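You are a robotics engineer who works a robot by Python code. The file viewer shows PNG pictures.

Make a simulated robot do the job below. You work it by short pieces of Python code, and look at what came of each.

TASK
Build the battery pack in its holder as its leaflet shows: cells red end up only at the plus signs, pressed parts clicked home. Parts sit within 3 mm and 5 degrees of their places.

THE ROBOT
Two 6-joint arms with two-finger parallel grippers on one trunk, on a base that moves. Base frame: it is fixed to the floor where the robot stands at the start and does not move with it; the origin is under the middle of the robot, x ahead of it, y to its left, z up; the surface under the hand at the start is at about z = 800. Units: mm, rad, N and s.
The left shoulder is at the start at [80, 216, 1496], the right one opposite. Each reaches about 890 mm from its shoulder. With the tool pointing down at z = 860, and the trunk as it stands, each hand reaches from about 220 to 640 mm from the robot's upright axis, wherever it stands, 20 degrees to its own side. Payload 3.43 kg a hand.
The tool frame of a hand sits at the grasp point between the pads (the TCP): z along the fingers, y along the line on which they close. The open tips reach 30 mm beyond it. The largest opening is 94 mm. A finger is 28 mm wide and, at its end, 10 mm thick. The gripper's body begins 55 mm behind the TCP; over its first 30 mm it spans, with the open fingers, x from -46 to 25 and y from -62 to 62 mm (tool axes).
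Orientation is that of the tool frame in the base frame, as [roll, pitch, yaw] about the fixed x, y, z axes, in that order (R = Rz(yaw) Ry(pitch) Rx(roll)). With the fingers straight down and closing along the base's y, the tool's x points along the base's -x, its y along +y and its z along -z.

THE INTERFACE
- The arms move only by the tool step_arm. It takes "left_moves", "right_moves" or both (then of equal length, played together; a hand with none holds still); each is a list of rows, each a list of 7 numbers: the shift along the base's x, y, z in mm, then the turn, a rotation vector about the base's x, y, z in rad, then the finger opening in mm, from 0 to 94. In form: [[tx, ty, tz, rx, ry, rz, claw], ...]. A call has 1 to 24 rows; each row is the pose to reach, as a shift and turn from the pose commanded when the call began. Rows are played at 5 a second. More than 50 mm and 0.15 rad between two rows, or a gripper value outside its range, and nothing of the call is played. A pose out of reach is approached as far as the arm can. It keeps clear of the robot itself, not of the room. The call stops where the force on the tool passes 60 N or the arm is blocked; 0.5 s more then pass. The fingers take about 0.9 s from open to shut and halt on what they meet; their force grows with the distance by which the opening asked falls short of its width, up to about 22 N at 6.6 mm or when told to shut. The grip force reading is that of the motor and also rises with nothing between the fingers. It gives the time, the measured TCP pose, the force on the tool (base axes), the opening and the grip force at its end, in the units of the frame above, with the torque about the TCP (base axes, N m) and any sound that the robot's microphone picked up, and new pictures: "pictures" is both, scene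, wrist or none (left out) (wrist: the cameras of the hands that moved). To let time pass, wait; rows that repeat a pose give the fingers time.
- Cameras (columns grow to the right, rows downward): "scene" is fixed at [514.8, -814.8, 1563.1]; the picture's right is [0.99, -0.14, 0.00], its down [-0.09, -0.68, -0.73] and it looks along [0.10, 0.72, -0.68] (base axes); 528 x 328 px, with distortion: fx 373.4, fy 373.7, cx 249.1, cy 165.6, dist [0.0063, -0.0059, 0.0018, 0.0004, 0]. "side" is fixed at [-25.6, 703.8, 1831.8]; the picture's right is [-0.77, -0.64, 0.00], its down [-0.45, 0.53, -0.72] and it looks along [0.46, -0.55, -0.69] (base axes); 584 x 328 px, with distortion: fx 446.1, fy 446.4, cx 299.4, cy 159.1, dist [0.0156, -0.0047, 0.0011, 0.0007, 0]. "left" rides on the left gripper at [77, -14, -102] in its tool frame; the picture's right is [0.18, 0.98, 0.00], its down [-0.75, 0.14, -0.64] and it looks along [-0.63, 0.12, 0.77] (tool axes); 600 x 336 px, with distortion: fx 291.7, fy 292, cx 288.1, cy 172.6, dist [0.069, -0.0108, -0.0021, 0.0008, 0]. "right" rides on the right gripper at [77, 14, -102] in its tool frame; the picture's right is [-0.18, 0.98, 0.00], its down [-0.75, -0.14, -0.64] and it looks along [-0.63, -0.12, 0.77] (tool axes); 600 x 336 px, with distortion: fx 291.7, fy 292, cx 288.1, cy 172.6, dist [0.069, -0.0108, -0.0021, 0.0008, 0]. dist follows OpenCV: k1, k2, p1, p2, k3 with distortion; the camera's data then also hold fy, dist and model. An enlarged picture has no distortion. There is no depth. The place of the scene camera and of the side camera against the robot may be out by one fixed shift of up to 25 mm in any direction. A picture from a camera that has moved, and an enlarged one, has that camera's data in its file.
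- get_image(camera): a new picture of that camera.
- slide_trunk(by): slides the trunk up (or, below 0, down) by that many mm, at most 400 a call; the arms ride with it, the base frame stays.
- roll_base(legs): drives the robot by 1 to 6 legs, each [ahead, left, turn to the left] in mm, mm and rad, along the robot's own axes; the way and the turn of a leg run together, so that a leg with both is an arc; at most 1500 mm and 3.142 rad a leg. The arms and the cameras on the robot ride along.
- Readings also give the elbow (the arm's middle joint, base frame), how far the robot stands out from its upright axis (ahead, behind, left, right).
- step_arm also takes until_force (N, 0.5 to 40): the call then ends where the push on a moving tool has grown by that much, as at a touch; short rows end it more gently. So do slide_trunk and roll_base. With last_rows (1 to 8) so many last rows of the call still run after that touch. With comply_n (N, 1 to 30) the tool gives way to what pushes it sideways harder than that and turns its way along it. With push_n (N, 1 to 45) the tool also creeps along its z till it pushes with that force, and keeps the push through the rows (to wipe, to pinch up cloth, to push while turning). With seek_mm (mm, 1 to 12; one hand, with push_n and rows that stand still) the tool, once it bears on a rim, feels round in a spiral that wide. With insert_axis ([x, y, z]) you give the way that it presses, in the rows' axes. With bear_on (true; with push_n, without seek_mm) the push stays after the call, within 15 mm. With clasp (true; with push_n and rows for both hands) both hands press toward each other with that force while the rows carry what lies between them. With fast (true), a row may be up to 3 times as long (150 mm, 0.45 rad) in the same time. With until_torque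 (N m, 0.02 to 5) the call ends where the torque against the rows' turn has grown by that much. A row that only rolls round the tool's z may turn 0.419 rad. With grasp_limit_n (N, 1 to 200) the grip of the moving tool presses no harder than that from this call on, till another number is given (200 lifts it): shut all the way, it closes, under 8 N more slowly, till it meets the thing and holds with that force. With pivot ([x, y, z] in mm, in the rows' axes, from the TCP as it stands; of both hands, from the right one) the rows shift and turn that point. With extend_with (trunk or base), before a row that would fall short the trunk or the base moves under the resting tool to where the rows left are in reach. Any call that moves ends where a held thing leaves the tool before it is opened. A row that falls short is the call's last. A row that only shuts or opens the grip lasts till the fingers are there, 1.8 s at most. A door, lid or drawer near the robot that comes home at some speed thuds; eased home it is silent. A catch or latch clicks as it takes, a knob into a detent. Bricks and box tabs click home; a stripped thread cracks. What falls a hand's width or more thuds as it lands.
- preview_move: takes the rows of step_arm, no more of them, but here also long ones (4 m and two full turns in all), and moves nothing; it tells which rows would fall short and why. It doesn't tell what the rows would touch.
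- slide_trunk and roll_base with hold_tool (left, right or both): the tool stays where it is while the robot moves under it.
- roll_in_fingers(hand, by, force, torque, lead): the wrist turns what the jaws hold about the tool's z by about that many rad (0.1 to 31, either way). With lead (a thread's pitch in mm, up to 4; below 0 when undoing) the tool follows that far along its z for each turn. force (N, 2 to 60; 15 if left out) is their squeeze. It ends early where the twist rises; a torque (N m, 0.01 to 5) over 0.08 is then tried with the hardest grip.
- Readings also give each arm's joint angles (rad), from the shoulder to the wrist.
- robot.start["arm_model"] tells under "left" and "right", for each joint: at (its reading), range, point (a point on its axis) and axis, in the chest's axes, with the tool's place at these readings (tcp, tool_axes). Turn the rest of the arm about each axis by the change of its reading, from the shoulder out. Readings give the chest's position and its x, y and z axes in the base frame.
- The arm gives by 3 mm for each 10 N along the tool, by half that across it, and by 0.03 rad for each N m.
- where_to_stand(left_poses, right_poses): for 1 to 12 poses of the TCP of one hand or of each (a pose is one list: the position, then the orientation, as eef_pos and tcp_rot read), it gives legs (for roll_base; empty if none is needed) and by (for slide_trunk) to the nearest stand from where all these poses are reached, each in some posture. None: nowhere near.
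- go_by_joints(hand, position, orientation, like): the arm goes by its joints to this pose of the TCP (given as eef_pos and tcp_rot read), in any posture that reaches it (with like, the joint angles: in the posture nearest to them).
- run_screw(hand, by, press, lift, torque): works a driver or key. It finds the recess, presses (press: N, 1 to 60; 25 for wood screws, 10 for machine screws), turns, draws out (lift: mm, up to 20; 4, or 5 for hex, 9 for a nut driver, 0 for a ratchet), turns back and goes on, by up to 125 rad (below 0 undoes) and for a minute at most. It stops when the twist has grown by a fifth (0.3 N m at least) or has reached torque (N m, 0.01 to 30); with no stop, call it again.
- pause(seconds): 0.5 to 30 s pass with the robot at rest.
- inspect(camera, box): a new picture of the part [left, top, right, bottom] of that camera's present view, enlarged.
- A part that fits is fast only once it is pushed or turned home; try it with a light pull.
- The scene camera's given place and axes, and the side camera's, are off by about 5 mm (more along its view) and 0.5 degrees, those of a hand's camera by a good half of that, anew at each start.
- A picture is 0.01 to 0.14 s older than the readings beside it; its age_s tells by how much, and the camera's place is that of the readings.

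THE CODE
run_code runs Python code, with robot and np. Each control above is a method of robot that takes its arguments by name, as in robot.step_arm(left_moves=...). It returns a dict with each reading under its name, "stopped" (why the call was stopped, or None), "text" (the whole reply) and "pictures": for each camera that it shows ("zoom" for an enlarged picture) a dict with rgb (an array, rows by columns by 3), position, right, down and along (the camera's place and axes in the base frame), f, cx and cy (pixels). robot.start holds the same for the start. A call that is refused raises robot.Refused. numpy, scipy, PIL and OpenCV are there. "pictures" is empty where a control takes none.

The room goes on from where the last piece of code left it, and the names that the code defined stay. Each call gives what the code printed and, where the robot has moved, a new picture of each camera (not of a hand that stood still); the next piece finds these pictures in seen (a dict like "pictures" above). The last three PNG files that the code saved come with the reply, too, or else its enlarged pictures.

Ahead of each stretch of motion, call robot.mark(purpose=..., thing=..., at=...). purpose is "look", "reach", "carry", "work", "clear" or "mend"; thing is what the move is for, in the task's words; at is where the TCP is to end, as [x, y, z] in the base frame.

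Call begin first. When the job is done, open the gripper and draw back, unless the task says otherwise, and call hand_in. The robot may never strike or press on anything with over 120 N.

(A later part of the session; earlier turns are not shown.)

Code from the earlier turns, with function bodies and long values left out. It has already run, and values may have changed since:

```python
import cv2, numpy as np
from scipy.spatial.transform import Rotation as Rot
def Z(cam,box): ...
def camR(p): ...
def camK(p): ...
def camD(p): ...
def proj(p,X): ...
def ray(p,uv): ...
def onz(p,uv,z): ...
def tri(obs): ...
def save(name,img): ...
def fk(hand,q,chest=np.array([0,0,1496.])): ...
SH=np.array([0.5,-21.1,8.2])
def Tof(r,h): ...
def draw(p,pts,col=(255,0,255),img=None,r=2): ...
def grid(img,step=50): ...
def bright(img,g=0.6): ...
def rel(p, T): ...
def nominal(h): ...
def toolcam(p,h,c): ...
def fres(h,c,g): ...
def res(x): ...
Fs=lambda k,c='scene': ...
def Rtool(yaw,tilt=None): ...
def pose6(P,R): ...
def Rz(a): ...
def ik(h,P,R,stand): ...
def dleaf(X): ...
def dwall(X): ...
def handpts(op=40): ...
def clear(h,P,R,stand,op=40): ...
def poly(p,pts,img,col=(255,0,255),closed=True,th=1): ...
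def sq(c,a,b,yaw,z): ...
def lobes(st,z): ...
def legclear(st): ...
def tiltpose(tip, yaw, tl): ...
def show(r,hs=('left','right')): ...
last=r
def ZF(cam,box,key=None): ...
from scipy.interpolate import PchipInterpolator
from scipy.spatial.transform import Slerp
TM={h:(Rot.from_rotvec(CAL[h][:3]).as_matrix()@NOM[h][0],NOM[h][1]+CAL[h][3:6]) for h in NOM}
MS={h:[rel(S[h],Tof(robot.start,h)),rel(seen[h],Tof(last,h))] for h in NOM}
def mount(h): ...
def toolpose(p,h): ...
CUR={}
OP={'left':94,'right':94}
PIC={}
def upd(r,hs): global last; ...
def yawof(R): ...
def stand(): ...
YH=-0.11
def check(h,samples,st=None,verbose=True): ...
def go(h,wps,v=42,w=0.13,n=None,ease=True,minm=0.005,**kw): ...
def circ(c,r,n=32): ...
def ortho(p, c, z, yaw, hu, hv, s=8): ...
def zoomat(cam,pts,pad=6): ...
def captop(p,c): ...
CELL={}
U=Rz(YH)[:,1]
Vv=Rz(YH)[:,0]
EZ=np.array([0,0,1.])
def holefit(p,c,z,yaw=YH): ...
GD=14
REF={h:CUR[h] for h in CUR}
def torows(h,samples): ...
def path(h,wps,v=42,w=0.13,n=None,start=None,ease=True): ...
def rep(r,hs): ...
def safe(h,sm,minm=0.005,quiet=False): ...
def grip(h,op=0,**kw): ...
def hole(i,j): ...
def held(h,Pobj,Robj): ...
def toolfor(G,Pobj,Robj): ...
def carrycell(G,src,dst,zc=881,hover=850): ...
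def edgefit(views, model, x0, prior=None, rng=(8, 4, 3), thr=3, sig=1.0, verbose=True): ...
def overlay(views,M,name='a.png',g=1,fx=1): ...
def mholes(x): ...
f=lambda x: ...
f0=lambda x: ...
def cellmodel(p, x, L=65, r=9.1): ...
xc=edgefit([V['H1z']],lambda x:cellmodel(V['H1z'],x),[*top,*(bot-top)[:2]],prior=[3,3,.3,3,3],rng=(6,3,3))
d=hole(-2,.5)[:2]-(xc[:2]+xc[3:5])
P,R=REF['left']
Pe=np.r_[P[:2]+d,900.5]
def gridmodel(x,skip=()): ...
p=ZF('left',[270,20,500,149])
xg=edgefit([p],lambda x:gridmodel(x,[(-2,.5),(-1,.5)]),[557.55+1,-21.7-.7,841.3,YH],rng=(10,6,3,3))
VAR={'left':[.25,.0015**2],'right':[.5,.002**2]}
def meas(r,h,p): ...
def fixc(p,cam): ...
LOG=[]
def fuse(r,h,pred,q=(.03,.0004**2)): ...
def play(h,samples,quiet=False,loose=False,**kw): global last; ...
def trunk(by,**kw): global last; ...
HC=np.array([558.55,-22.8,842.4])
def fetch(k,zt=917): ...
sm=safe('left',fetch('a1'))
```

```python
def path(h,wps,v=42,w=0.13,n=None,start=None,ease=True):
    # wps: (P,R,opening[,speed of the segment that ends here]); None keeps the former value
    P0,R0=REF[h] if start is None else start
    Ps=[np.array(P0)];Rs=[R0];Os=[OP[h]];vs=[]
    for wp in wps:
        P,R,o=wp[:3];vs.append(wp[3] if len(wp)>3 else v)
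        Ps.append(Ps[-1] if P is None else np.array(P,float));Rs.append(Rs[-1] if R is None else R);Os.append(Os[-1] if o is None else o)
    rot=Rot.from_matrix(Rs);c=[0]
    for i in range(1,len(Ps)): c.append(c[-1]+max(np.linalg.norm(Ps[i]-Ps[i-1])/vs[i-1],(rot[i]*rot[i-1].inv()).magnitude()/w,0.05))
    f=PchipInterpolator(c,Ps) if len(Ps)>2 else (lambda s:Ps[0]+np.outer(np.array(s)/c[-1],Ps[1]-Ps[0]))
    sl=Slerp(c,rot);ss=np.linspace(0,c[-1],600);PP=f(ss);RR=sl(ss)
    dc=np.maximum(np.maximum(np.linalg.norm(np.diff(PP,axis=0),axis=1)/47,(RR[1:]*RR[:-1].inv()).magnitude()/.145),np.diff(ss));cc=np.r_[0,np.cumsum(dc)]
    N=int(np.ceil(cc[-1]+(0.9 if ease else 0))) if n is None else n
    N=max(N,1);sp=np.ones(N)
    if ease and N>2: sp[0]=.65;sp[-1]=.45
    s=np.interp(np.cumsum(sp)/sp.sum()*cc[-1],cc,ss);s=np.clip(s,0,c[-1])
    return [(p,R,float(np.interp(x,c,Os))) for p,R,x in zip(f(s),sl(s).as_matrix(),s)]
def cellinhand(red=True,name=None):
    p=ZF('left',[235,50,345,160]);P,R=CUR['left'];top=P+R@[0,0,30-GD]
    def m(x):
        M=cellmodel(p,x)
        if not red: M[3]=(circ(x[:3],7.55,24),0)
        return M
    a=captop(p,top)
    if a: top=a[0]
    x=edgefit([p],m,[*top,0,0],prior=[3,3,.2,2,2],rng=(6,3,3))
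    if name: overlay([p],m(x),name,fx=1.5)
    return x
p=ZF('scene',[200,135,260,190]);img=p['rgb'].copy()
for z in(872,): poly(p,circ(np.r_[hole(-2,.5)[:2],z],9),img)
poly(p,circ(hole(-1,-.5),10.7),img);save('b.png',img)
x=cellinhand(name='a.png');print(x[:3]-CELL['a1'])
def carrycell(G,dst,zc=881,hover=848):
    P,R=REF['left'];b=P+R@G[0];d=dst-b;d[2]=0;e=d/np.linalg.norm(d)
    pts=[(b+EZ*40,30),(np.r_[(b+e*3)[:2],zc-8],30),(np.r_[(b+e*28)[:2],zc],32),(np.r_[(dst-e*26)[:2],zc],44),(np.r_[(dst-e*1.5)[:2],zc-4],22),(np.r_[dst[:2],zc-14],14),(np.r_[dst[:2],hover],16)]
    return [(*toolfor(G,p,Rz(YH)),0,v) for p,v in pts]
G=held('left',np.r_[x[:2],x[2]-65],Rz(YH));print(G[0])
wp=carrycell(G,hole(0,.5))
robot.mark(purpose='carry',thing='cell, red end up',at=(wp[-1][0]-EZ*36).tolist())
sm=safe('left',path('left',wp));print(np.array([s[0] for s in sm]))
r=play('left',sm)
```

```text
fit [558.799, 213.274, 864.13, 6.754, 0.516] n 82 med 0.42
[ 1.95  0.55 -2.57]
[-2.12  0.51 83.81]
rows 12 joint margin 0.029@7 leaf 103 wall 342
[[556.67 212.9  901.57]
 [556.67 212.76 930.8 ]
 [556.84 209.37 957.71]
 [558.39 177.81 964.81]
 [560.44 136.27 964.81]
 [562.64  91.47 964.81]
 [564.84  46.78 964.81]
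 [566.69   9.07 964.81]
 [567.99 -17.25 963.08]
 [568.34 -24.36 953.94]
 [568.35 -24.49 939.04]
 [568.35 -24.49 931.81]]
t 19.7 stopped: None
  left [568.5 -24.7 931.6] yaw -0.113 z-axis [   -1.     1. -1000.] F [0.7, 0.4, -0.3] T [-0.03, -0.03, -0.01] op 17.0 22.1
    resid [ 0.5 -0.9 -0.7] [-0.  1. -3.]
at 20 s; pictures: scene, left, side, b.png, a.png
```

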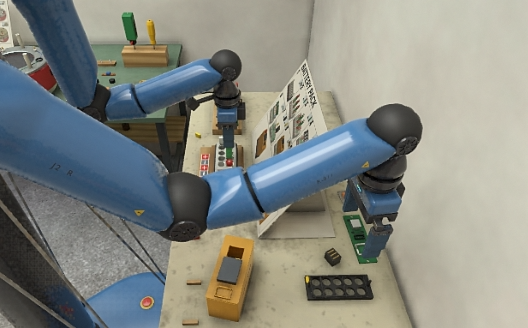

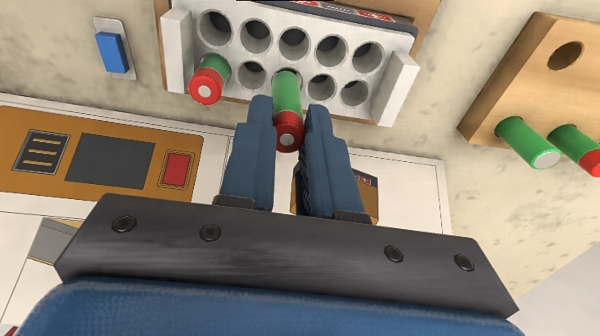

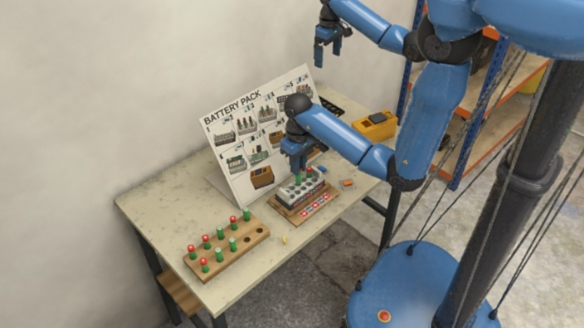

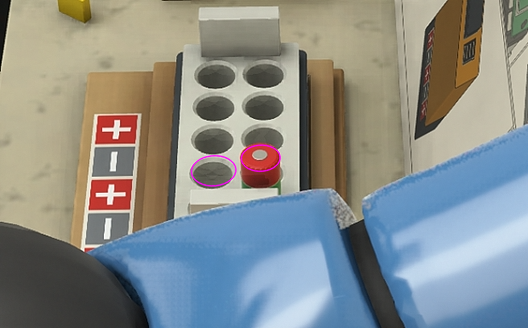

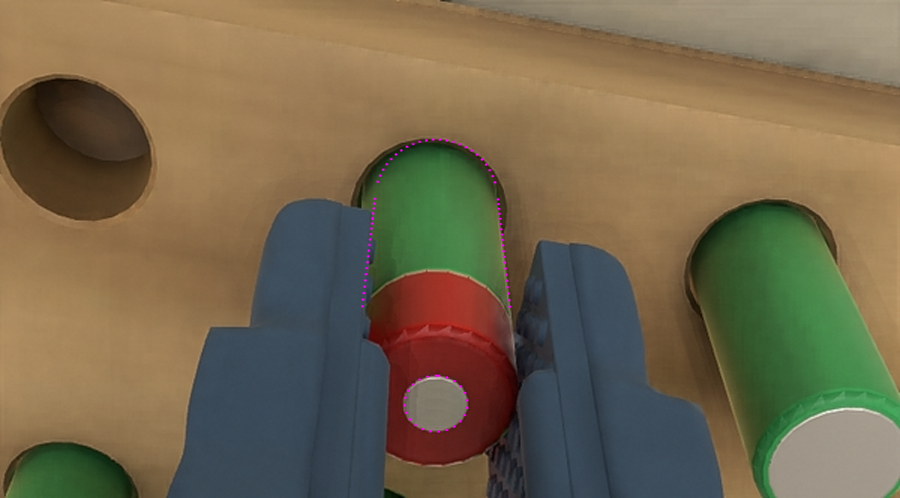

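```python
FILLED=[(-2,.5)]
def hovercheck(i,j,red=True):
    pts=np.vstack([circ(hole(a,b),12,8) for a in(-2,2) for b in(-.5,.5)]);p=zoomat('left',pts,6)
    skip=set(FILLED)|{(i,j)}
    for (a,b) in FILLED+[(i,j)]:
        if b<0: skip|={(a,.5),(a+(1 if a>i else -1 if a<i else 0),.5)}
    xg=edgefit([p],lambda x:gridmodel(x,skip),[*(HC-1.3*EZ),YH],prior=[3,3,1,.003],rng=(7,4,3))
    pc=ZF('left',[235,50,345,160]);P,R=CUR['left'];top=P+R@[0,0,30-GD];a=captop(pc,top)
    if a: top=a[0]
    def m(x):
        M=cellmodel(pc,x)
        if not red: M[3]=(circ(x[:3],7.55,24),0)
        return M
    x=edgefit([pc],m,[*top,0,0],prior=[3,3,.05,2,2],rng=(6,3,3))
    overlay([p,pc],[(a,b,[0]) for a,b in gridmodel(xg,skip)]+[(a,b,[1]) for a,b in m(x)],'a.png',fx=1.3)
    hp=xg[:3]+Rz(xg[3])@[24*j,24*i,0];d=hp[:2]-x[:2]-x[3:5]
    print('grid off',xg[:3]-HC+1.3*EZ,'foot in tool',R.T@(x[:3]+[x[3],x[4],-65]-P),'correction',d)
    return d
d=hovercheck(0,.5)
```

```text
fit [559.129, -23.073, 841.932, -0.108] n 324 med 0.23
fit [568.817, -24.582, 915.633, 0.279, -0.989] n 76 med 0.28
grid off [ 0.58 -0.27  0.83] foot in tool [-0.78 -0.85 81.  ] correction [1.96 1.2 ]
at 20 s; pictures: a.png
```

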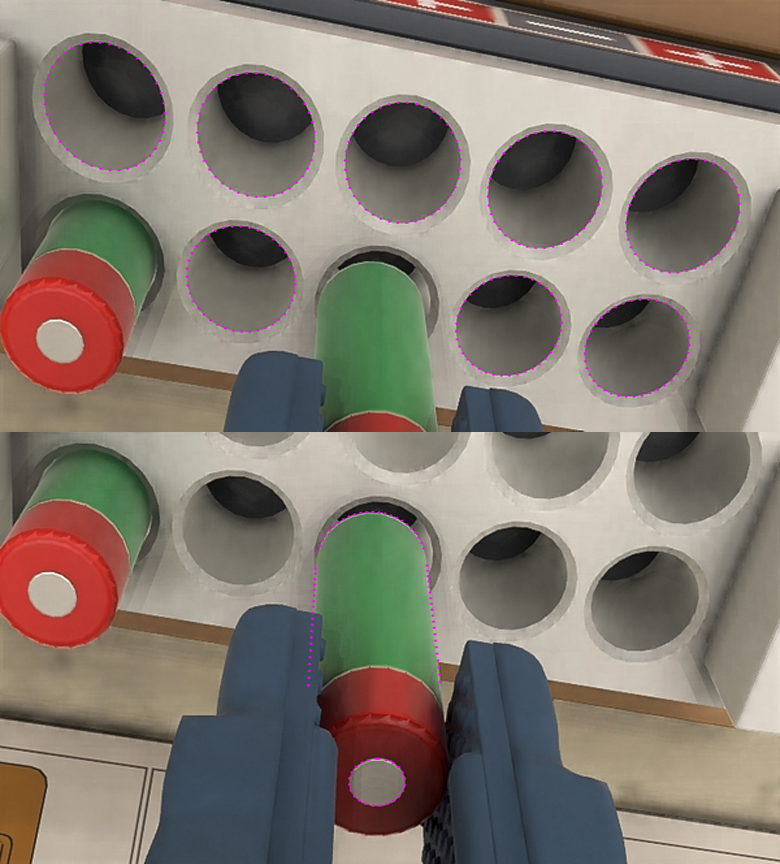

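```python
def insert(d,zend,f=6):
    P,R=REF['left'];z0=P[2];n=int(np.ceil((z0-2-zend)/5))
    sm=[(np.r_[P[:2]+d,z],R,0) for z in [z0-2]+list(np.linspace(z0-2,zend,n+1)[1:])]
    return play('left',sm,until_force=f)
r=insert(d,889.5)
```

```text
t 22.4 stopped: stopped in row 10 (left hand): the force on the tool changed by as much as was asked; the commanded pose now lies on the row's line, as far along as the tool got
  left [570.3 -23.7 892.9] yaw -0.115 z-axis [   -2.     1. -1000.] F [-1.1, -0.3, 1.2] T [0.0, 0.02, -0.02] op 16.9 21.4
    stopped in row 10 (left hand): the force on the tool changed by as much as was asked; the commanded pose now lies on the row's line, as far along as the tool got
    resid [-0.1 -0.2  3.4] [ 0.  2. -3.]
at 22 s; pictures: scene, left, side
```

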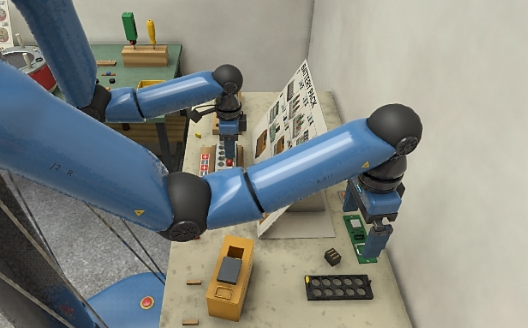

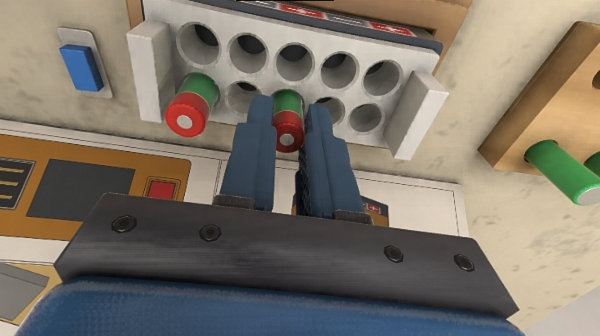

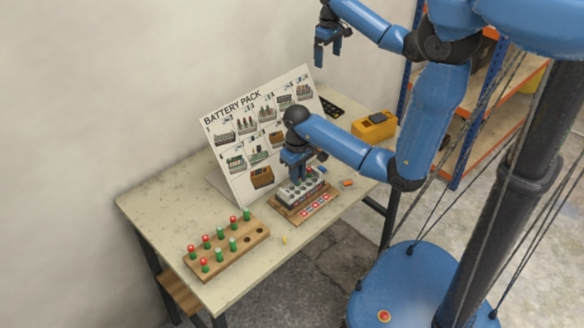

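```python
def resync(h='left',skip=(),apply=True):
    pts=np.vstack([circ(hole(a,b),12,8) for a in(-2,2) for b in(-.5,.5)]);p=zoomat(h,pts,6)
    xg=edgefit([p],lambda x:gridmodel(x,set(FILLED)|set(skip)),[*(HC-1.3*EZ),YH],prior=[3,3,3,.005],rng=(7,4,3))
    off=xg[:3]-HC+1.3*EZ;print('grid off',off,xg[3]-YH)
    if apply:
        REF[h]=CUR[h]=(REF[h][0]-off,Rz(YH-xg[3])@REF[h][1]);VAR[h]=[.1,.0015**2];PIC[h]=fixc(PIC[h]|PIC[h]['raw'],h)
    return p
def topz(h,i,j,red=True,z0=874):
    c=np.r_[hole(i,j)[:2],z0];p=zoomat(h,circ(c,13),6);a=captop(p,c)
    if a is None: return None
    dr=a[0]-p['position'];t=((c-p['position'])[:2]@dr[:2])/(dr[:2]@dr[:2]);X=p['position']+t*dr
    zs_=p['position'][2]+dr[2]*(6.8 if red else 15.1)/a[1]
    return round(X[2],1),round(zs_,1),(X-c)[:2].round(1)
FILLED.append((0,.5))
resync(skip=[(-1,.5),(1,.5)]);print(REF['left'][0])
print(topz('left',-2,.5),topz('left',0,.5))
p=ZF('left',[110,15,330,160]);img=p['rgb'].copy()
for z in(866,870,874):
    poly(p,np.array([HC+U*a+Vv*b+EZ*(z-HC[2]) for a,b in((-60.3,-20.5),(-69.8,-20.5),(-69.8,20.5),(-60.3,20.5))]),img)
save('a.png',cv2.resize(img,None,fx=1.7,fy=1.7))
```

```text
fit [558.698, -22.736, 841.386, -0.113] n 242 med 0.24
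grid off [0.15 0.06 0.29] -0.0027094293616923143
[570.14 -23.78 892.62]
(np.float64(875.1), np.float64(876.9), array([0.1, 0.1])) (np.float64(876.7), np.float64(877.9), array([-0. ,  0.6]))
at 22 s; pictures: a.png
```

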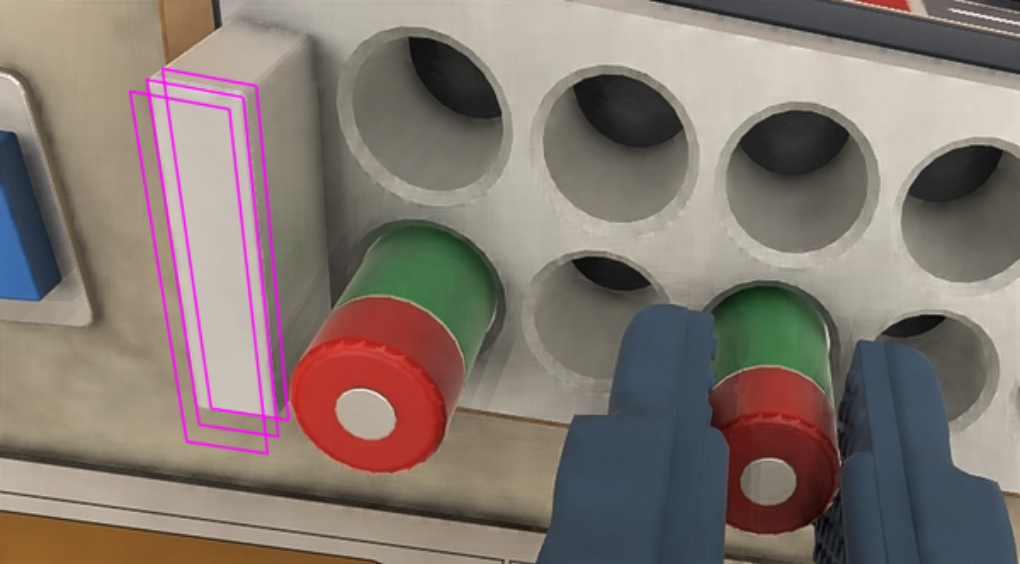

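```python
def fetch(k,zt=921,gd=None):
    gd=GD if gd is None else gd
    P,R=REF['left'];t=CELL[k]+EZ*(30-gd);d=t-P;d[2]=0;e=d/np.linalg.norm(d)
    s0=[(P,R,28)];OP['left']=28
    wp=[(np.r_[P[:2],max(P[2]+5,911)],R,28,20),(np.r_[(P+e*24)[:2],zt],None,32,28),(np.r_[(t-e*26)[:2],zt-2],Rtool(YH),36,45),(np.r_[(t-e*1)[:2],zt-15],None,36,24),(t,None,36,18)]
    sm=s0+path('left',wp);sm.append((t,Rtool(YH),0))
    return sm
def cellcycle(k,i,j,red=True):
    thing='cell, red end up' if red else 'cell, red end down'
    robot.mark(purpose='reach',thing=thing,at=(CELL[k]+EZ*(30-GD)).tolist())
    r=play('left',safe('left',fetch(k)))
    assert not r['stopped'] and 14<r['left_opening']<19
    p=ZF('left',[235,50,345,160]);P,R=CUR['left'];a=captop(p,np.r_[P[:2],866.7]);print('cap',a,a[0]-CELL[k])
    assert (a[1]<10)==red
    G=held('left',a[0]-EZ*65,Rz(YH));G[0][1]=-0.5
    wp=carrycell(G,hole(i,j),zc=884,hover=849)
    robot.mark(purpose='carry',thing=thing,at=(wp[-1][0]-EZ*33).tolist())
    r=play('left',safe('left',path('left',wp)))
    return hovercheck(i,j,red)
d=cellcycle('b1',2,.5)
```

```text
rows 12 joint margin 0.169@3 leaf 73 wall 322
t 26.1 stopped: None
  left [612.7 206.5 882.8] yaw -0.110 z-axis [    1.    -0. -1000.] F [-0.4, 0.8, 0.8] T [0.0, -0.01, -0.03] op 16.9 21.4
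    resid [ 0.9 -0.6  0.6] [-1. -4.  1.]
cap (array([610.89, 206.83, 866.7 ]), np.float64(6.6636498349357165)) [-1.67  0.26  0.  ]
rows 11 joint margin 0.039@6 leaf 88 wall 322
t 28.8 stopped: None
  left [577.7  23.9 930.1] yaw -0.109 z-axis [    2.    -0. -1000.] F [-0.3, -0.2, -1.2] T [-0.01, 0.01, 0.0] op 16.9 22.2
    resid [ 0.2 -0.1 -0.2] [-0. -2.  2.]
fit [558.604, -22.977, 841.694, -0.113] n 253 med 0.23
fit [575.833, 24.199, 914.07, 0.047, -0.076] n 81 med 0.3
grid off [ 0.05 -0.18  0.59] foot in tool [ 1.99  0.07 81.  ] correction [ 0.08 -0.77]
at 29 s; pictures: scene, left, side, a.png
```

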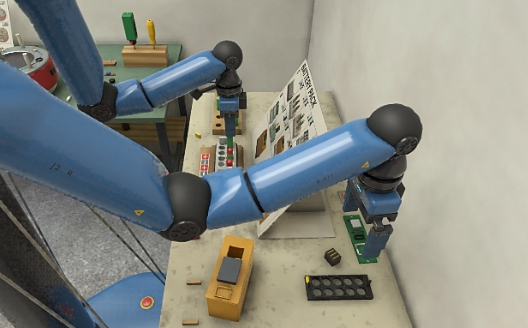

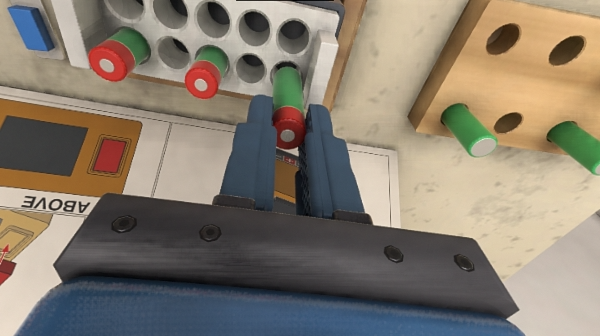

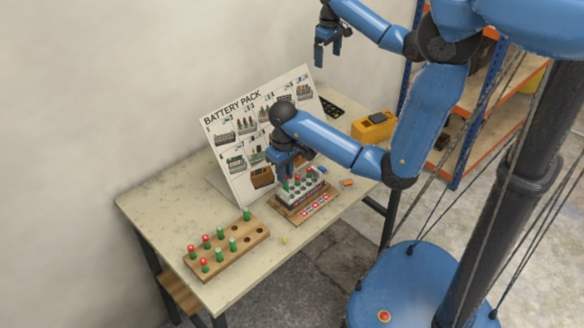

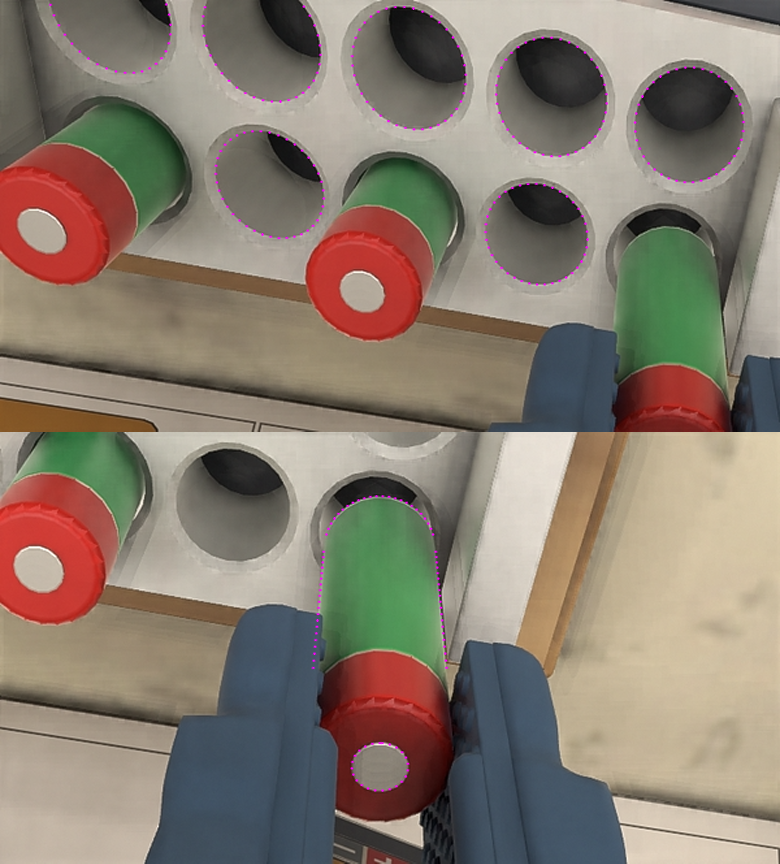

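```python
r=insert(d,900);assert not r['stopped'];FILLED.append((2,.5))
d=cellcycle('a4',-2,-.5)
```

```text
t 30.6 stopped: None
  left [577.9  23.1 900.2] yaw -0.109 z-axis [    2.    -0. -1000.] F [-0.8, 0.3, 1.5] T [0.09, 0.06, -0.04] op 16.9 22.1
    resid [ 0.9 -0.1  1.2] [ 0. -1.  1.]
rows 14 joint margin 0.175@2 leaf 84 wall 337
t 34.7 stopped: None
  left [572.2 350.  882.5] yaw -0.111 z-axis [   -0.    -1. -1000.] F [-0.5, -1.1, -0.5] T [0.0, 0.02, -0.01] op 16.9 22.1
    resid [ 1.2  0.7 -1.1] [-5.  2. -3.]
cap (array([571.71, 350.37, 866.7 ]), np.float64(6.780551908633343)) [-0.29  0.49  0.  ]
rows 16 joint margin 0.024@11 leaf 121 wall 363
t 38.4 stopped: None
  left [542.  -68.7 929.8] yaw -0.111 z-axis [   -1.    -2. -1000.] F [0.2, -0.7, -1.0] T [0.0, -0.02, 0.03] op 16.9 21.9
    resid [ 0.  -0.1 -0.1] [-2.  1. -1.]
fit [558.858, -23.127, 841.654, -0.112] n 213 med 0.23
fit [541.655, -68.378, 913.769, -0.053, -0.855] n 81 med 0.27
grid off [ 0.31 -0.33  0.55] foot in tool [ 0.27 -0.46 81.  ] correction [-0.02 -0.26]
at 38 s; pictures: scene, left, side, a.png
```

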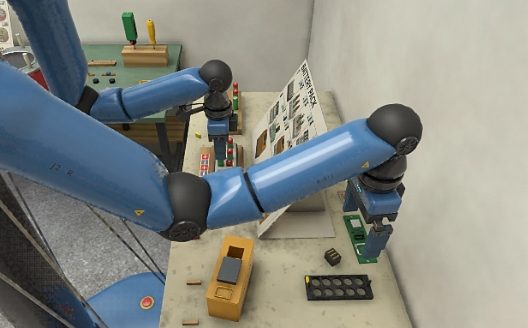

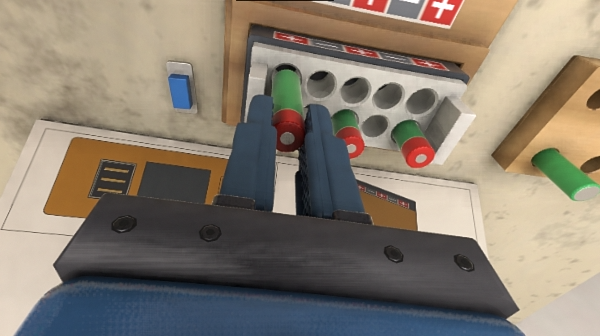

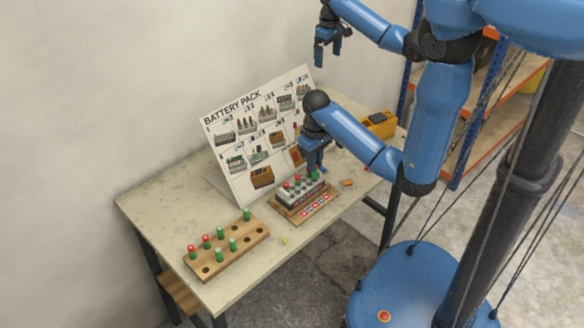

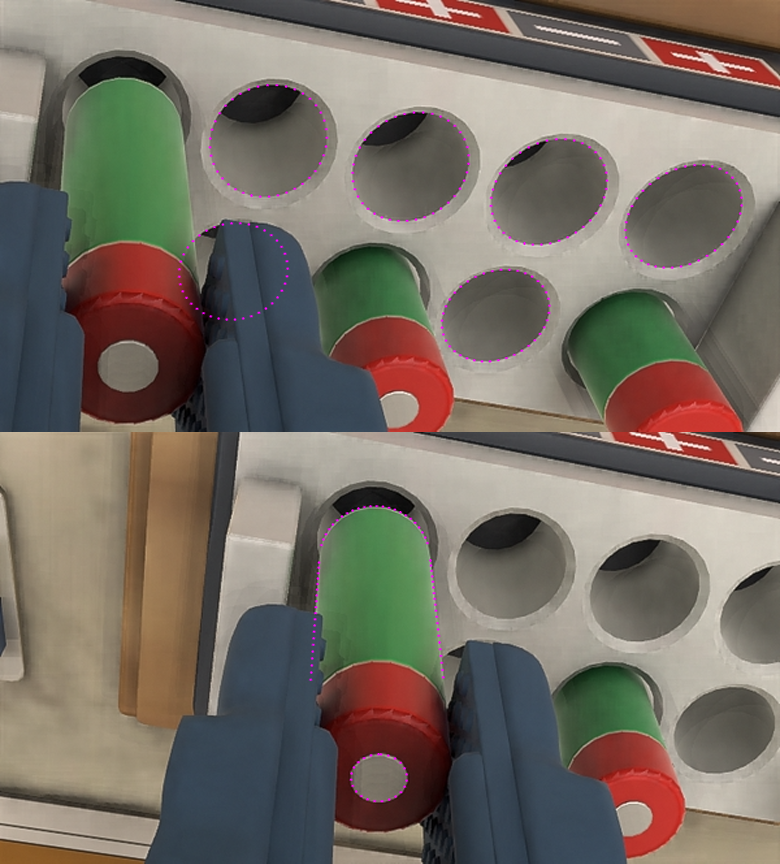

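```python
r=insert(d,900.5);assert not r['stopped'];FILLED.append((-2,-.5))
d=cellcycle('b3',0,-.5)
```

```text
t 40.1 stopped: None
  left [542.2 -69.1 900.7] yaw -0.111 z-axis [   -1.    -2. -1000.] F [0.0, -0.6, -0.4] T [0.03, 0.02, -0.03] op 16.9 22.3
    resid [ 1.1 -0.6  0.8] [-3.  0. -1.]
rows 15 joint margin 0.164@2 leaf 94 wall 321
t 44.7 stopped: None
  left [622.8 298.  882.8] yaw -0.110 z-axis [    0.    -0. -1000.] F [-0.1, -0.3, 0.0] T [0.0, 0.01, 0.01] op 16.9 21.7
    resid [ 0.9 -0.1  0.3] [-1. -2.  1.]
cap (array([622.59, 298.32, 866.7 ]), np.float64(6.706799966552373)) [-0.07  0.3   0.  ]
rows 14 joint margin 0.025@9 leaf 119 wall 321
t 47.9 stopped: None
  left [546.9 -21.1 930.2] yaw -0.110 z-axis [    1.    -0. -1000.] F [0.2, -0.2, 0.5] T [-0.01, -0.02, 0.0] op 16.9 21.5
    resid [-0.5 -0.3  0.9] [-0. -1.  1.]
fit [559.487, -23.293, 841.66, -0.113] n 145 med 0.24
fit [546.654, -20.846, 914.231, 0.127, -0.747] n 81 med 0.28
grid off [ 0.94 -0.49  0.56] foot in tool [ 0.07 -0.51 81.  ] correction [ 0.78 -0.35]
at 48 s; pictures: scene, left, side, a.png
```

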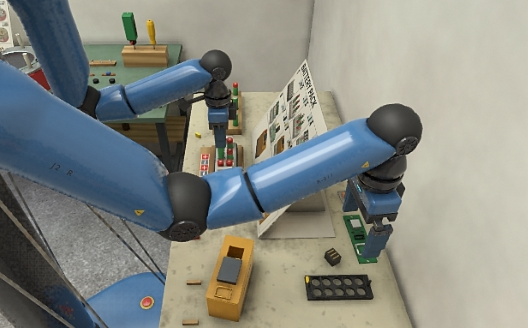

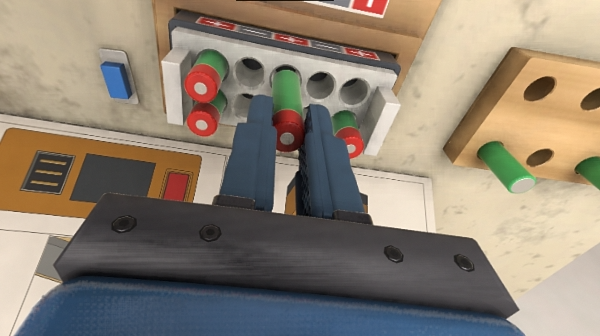

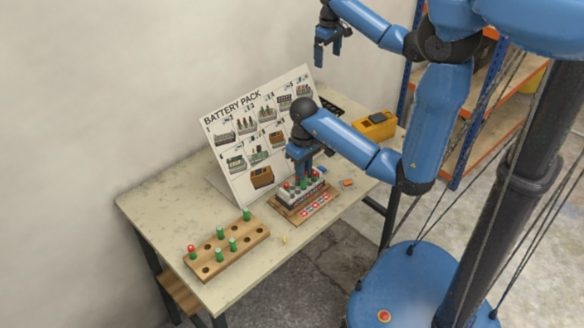

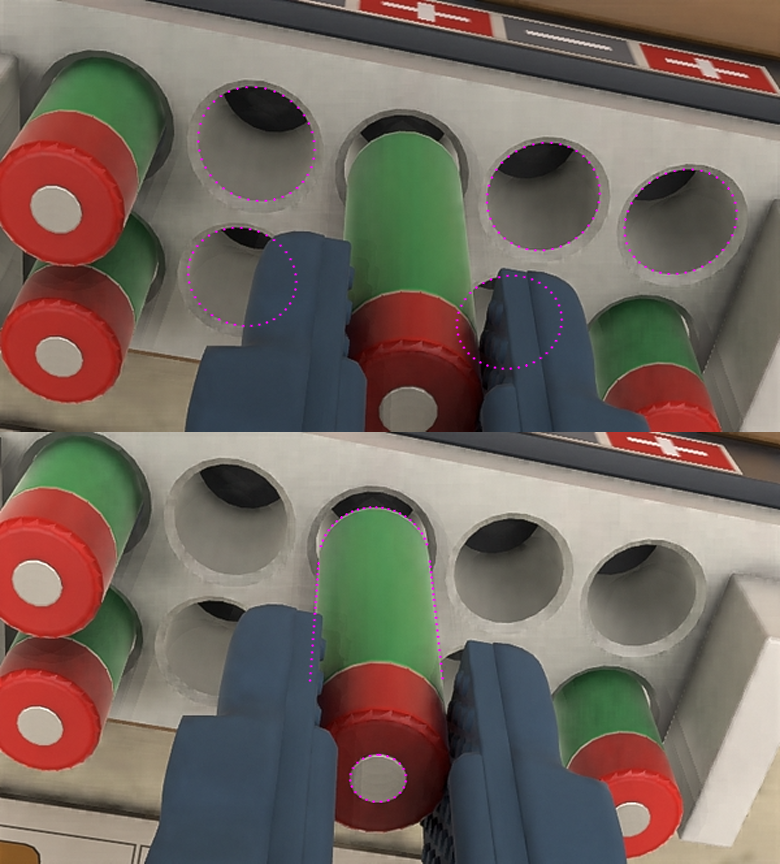

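```python
r=insert(d,894);assert not r['stopped'];FILLED.append((0,-.5))
d=cellcycle('b4',2,-.5)
```

```text
t 49.8 stopped: None
  left [547.6 -21.5 894.2] yaw -0.109 z-axis [    1.    -0. -1000.] F [-0.4, -0.8, -0.6] T [-0.04, 0.03, 0.01] op 16.9 22.9
    resid [ 0.  -0.5  1.1] [-0. -1.  1.]
rows 15 joint margin 0.167@3 leaf 99 wall 321
t 53.9 stopped: None
  left [627.7 343.9 882.7] yaw -0.110 z-axis [   -0.     0. -1000.] F [-0.3, -0.6, 0.2] T [0.03, 0.03, 0.02] op 16.9 21.7
    resid [-0.2  0.9 -0.1] [ 2.  2. -2.]
cap (array([628.45, 344.18, 866.7 ]), np.float64(6.776149428843183)) [0.74 0.44 0.  ]
rows 14 joint margin 0.029@9 leaf 122 wall 321
t 57.2 stopped: None
  left [551.2  26.6 929.8] yaw -0.111 z-axis [   -1.     1. -1000.] F [-1.8, -0.4, 0.8] T [-0.02, 0.01, 0.0] op 17.0 22.4
    resid [ 0.1 -0.9 -0.9] [ 1.  2. -1.]
fit [558.613, -22.911, 842.651, -0.112] n 106 med 0.21
fit [552.042, 26.817, 913.795, 0.214, -0.762] n 78 med 0.31
grid off [ 0.06 -0.11  1.55] foot in tool [-1.15 -0.47 80.99] correction [-0.21  0.07]
at 57 s; pictures: scene, left, side, a.png
```

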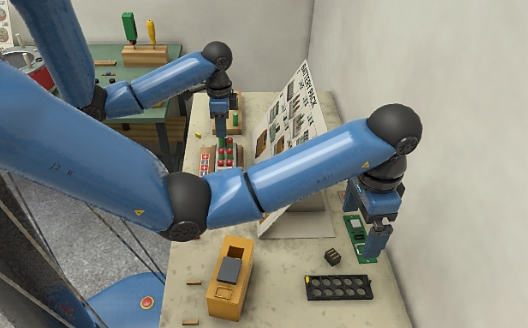

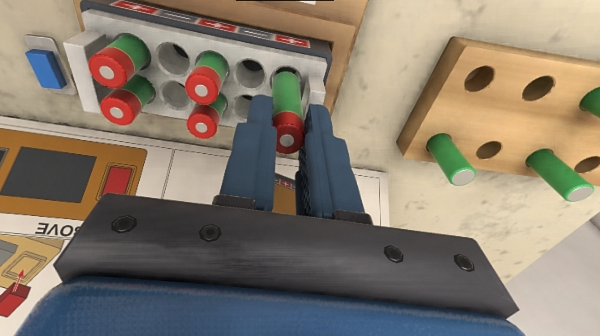

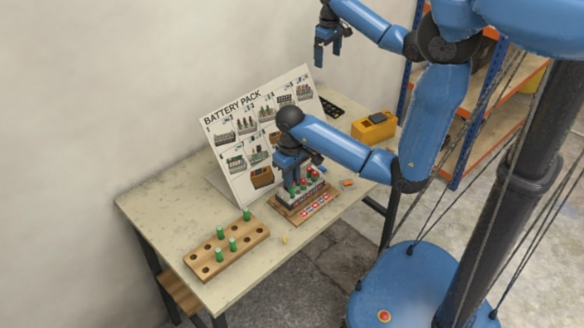

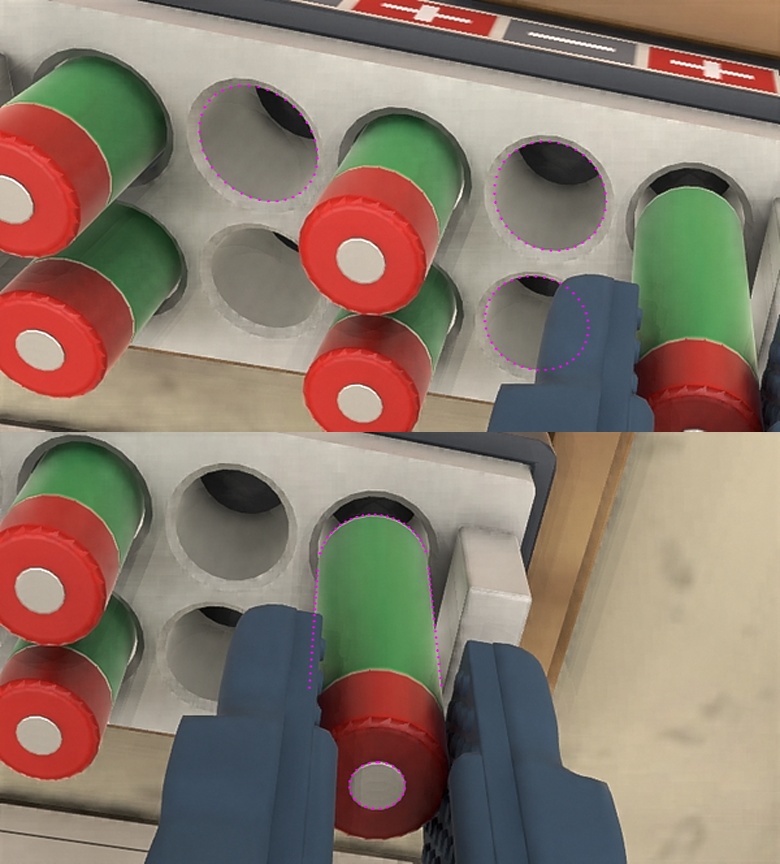

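```python
r=insert(d,901);assert not r['stopped'];FILLED.append((2,-.5))
GD=12
def hovercheck(i,j,red=True):
    pts=np.vstack([circ(hole(a,b),12,8) for a in(-2,2) for b in(-.5,.5)]);p=zoomat('left',pts,6)
    def gm(x):
        out=[]
        for a in range(-2,3):
            c=np.array(x[:3])+Rz(x[3])@[-12,24*a,0]
            if (a,-.5) not in FILLED and (a,-.5)!=(i,j): out.append((circ(c,9.41,40),-1))
            t=np.linspace(2.3,4.0,14)+x[3];out.append((c+EZ*1.3+10.75*np.c_[np.cos(t),np.sin(t),0*t],-1))
        for a,b in FILLED:
            if a%2==0 and abs(a-i)>=1 and (b<0 or abs(a-i)>1): out.append((circ(np.array(x[:3])+Rz(x[3])@[24*b,24*a,x[4]],3.4,10),0))
        return out
    xg=edgefit([p],gm,[*(HC-1.3*EZ),YH,34.5],prior=[1,1,.7,.002,.5],rng=(4,3,3),thr=2)
    pc=ZF('left',[235,50,345,160]);P,R=CUR['left'];top=P+R@[0,0,30-GD];a=captop(pc,top)
    if a: top=a[0]
    def m(x):
        M=cellmodel(pc,x)
        if not red: M[3]=(circ(x[:3],7.55,24),0)
        return M
    x=edgefit([pc],m,[*top,0,-.7],prior=[3,3,.05,2,2],rng=(5,3,3))
    overlay([p,pc],[(a,b,[0]) for a,b in gm(xg)]+[(a,b,[1]) for a,b in m(x)],'a.png',fx=1.3)
    hp=xg[:3]+Rz(xg[3])@[24*j,24*i,0];d=hp[:2]-x[:2]-x[3:5]
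    print('grid off',xg[:3]-HC+1.3*EZ,'foot in tool',R.T@(x[:3]+[x[3],x[4],-65]-P),'correction',d)
    return d
HC[2]=842.9
d=cellcycle('b0',-1,.5,red=False)
```

```text
t 58.9 stopped: None
  left [551.2  26.7 901.1] yaw -0.111 z-axis [   -1.     1. -1000.] F [-0.1, 0.1, 0.7] T [0.0, 0.0, -0.02] op 17.0 21.7
    resid [ 0.7 -0.1  0.4] [-0.  2. -1.]
rows 9 joint margin 0.168@2 leaf 64 wall 322
t 61.8 stopped: None
  left [607.2 161.  884.5] yaw -0.111 z-axis [    1.     0. -1000.] F [0.6, -0.8, 0.6] T [0.02, 0.0, -0.06] op 17.1 22.7
    resid [-1.5  0.6 -0.9] [ 1. -4. -3.]
cap (array([607.87, 161.98, 866.7 ]), np.float64(13.272702348611666)) [0.36 1.13 0.  ]
rows 12 joint margin 0.023@7 leaf 73 wall 323
t 64.6 stopped: None
  left [567.3 -47.6 932. ] yaw -0.111 z-axis [    1.     0. -1000.] F [0.6, 0.6, -0.2] T [0.01, -0.02, 0.02] op 16.9 21.4
    resid [-0.2 -0.7  0.7] [ 1. -3. -3.]
fit [558.572, -22.782, 842.378, -0.11, 34.762] n 178 med 0.26
fit [568.161, -47.296, 913.959, -0.018, -1.032] n 71 med 0.27
grid off [0.02 0.02 0.78] foot in tool [-0.81 -0.7  83.  ] correction [-0.28  0.37]
at 65 s; pictures: scene, left, side, a.png
```

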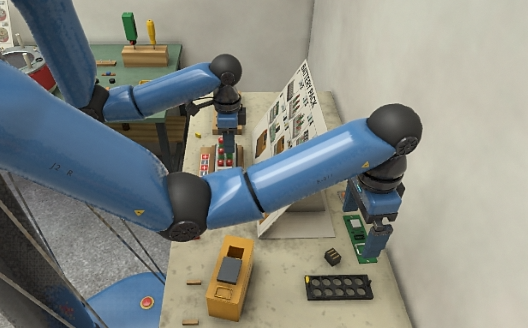

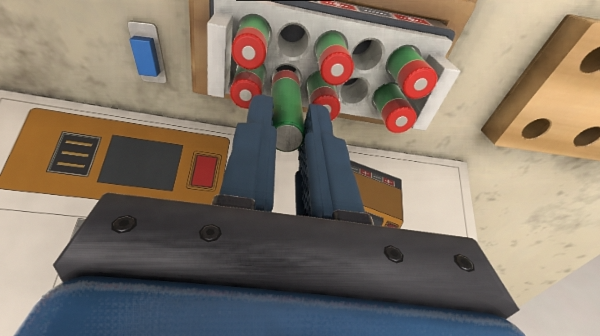

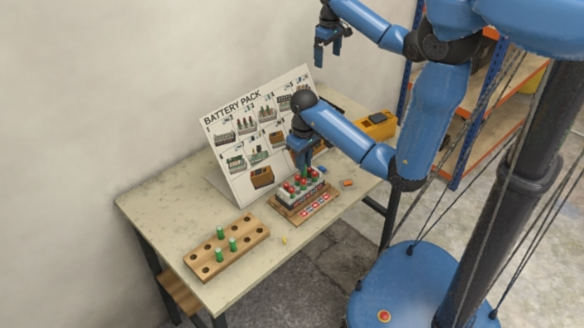

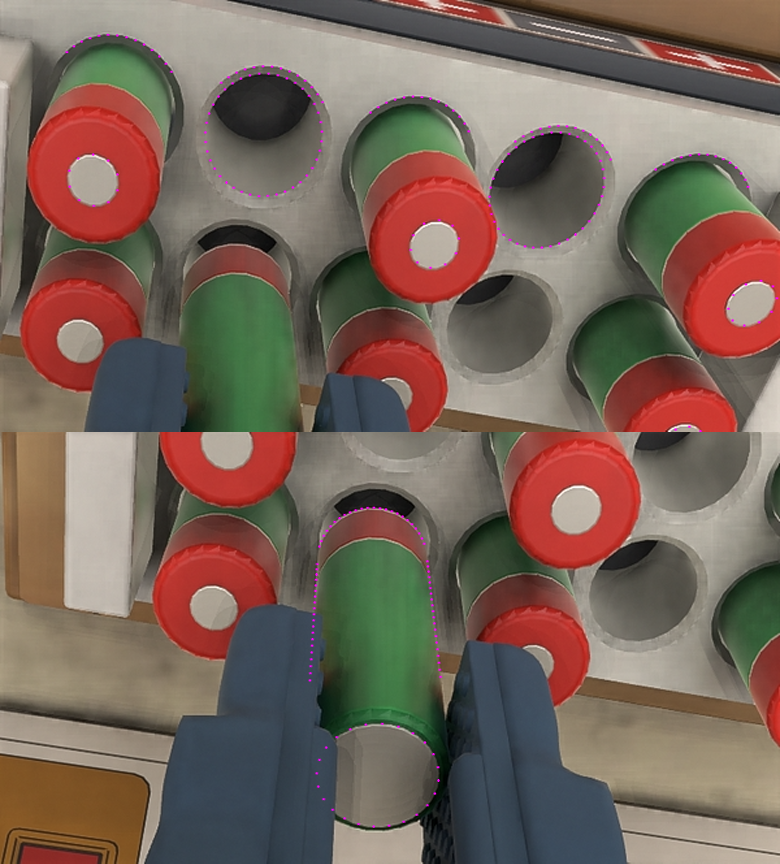

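```python
r=insert(d,909.5);assert not r['stopped'];FILLED.append((-1,.5))
d=cellcycle('a2',1,.5,red=False)
```

```text
t 66.2 stopped: None
  left [566.9 -47.3 909.4] yaw -0.112 z-axis [    1.     0. -1000.] F [-0.1, -1.5, 0.4] T [-0.12, 0.04, -0.04] op 16.9 21.8
    resid [-0.5 -0.3 -0.7] [-1. -0. -3.]
rows 13 joint margin 0.168@2 leaf 91 wall 341
t 70.1 stopped: None
  left [562.  258.7 884.5] yaw -0.109 z-axis [    0.    -1. -1000.] F [0.1, -0.8, 0.2] T [0.02, 0.02, 0.01] op 17.1 22.1
    resid [ 0.4  1.4 -1. ] [-3. -0.  7.]
cap (array([561.89, 259.45, 866.7 ]), np.float64(13.586752357304233)) [-0.01  1.    0.  ]
rows 13 joint margin 0.025@8 leaf 101 wall 339
t 73.2 stopped: None
  left [573.3   0.3 931.8] yaw -0.108 z-axis [    0.    -1. -1000.] F [0.3, 0.8, -0.7] T [0.03, -0.05, 0.01] op 17.1 21.5
    resid [-0.   0.3 -0.1] [-2. -0.  5.]
fit [558.165, -22.571, 842.318, -0.116, 34.749] n 180 med 0.27
fit [573.468, 0.695, 913.772, -0.191, -1.289] n 77 med 0.26
grid off [-0.39  0.23  0.72] foot in tool [-0.01 -0.84 83.  ] correction [-0.41  0.47]
at 73 s; pictures: scene, left, side, a.png
```

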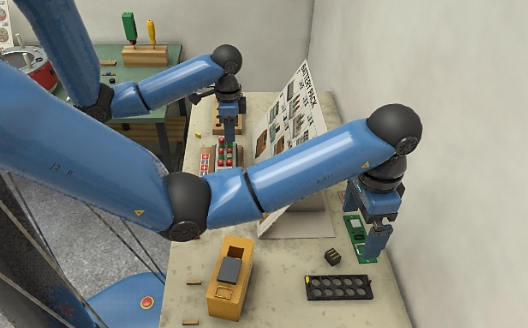

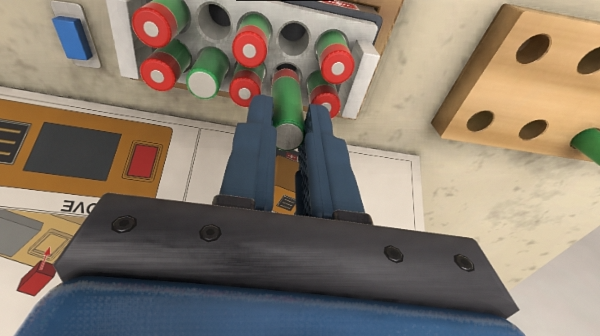

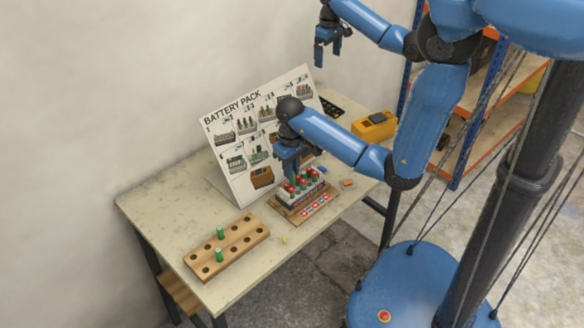

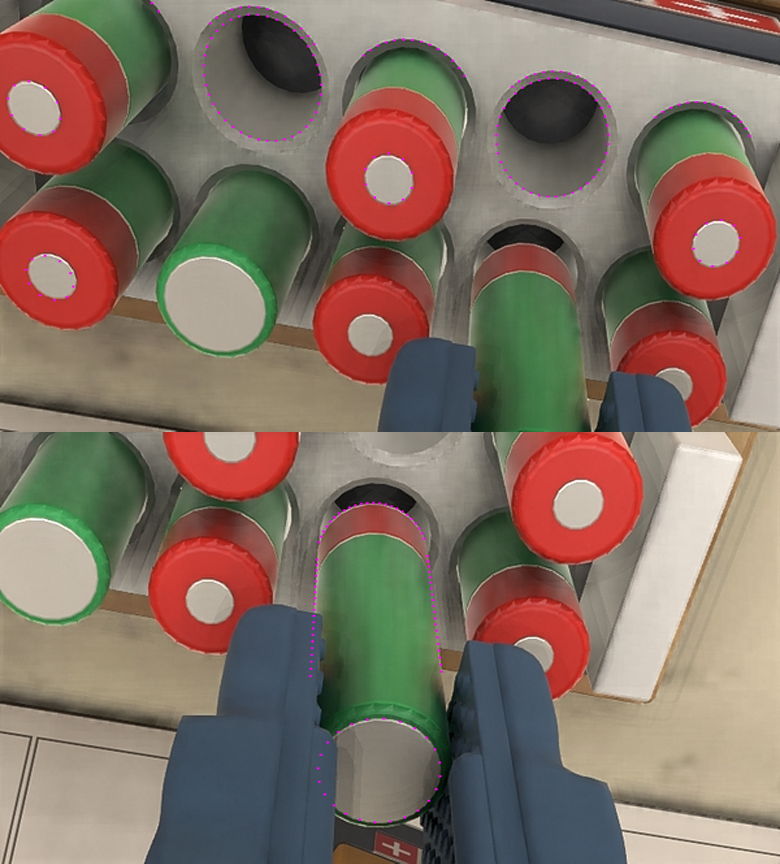

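```python
r=insert(d-[0,.4],909.5);assert not r['stopped'];FILLED.append((1,.5))
d=cellcycle('b2',-1,-.5,red=False)
```

```text
t 74.7 stopped: None
  left [572.9   0.4 909.5] yaw -0.107 z-axis [    0.    -1. -1000.] F [-0.3, 0.2, -0.9] T [0.01, 0.02, 0.01] op 17.1 21.7
    resid [-0.3 -0.1  0.1] [-2.  0.  4.]
rows 12 joint margin 0.171@2 leaf 87 wall 322
t 78.4 stopped: None
  left [617.8 252.5 884.7] yaw -0.109 z-axis [   -0.     0. -1000.] F [0.4, -0.6, -0.8] T [0.03, 0.02, 0.03] op 17.1 22.4
    resid [1.  1.2 0.1] [2. 1. 4.]
cap (array([617.31, 253.59, 866.7 ]), np.float64(12.234591287735261)) [-0.31  1.29  0.  ]
rows 14 joint margin 0.018@9 leaf 108 wall 322
t 81.7 stopped: None
  left [544.6 -44.9 932. ] yaw -0.109 z-axis [    0.     1. -1000.] F [-0.9, -0.4, -0.9] T [-0.01, -0.01, -0.02] op 17.1 21.6
    resid [-0.3  0.2 -0.2] [ 2. -1.  3.]
fit [558.742, -22.641, 842.451, -0.114, 34.604] n 131 med 0.25
fit [544.374, -44.528, 913.989, 0.04, -1.239] n 72 med 0.24
grid off [0.19 0.16 0.85] foot in tool [ 0.08 -0.94 83.  ] correction [-0.31  0.64]
at 82 s; pictures: scene, left, side, a.png
```

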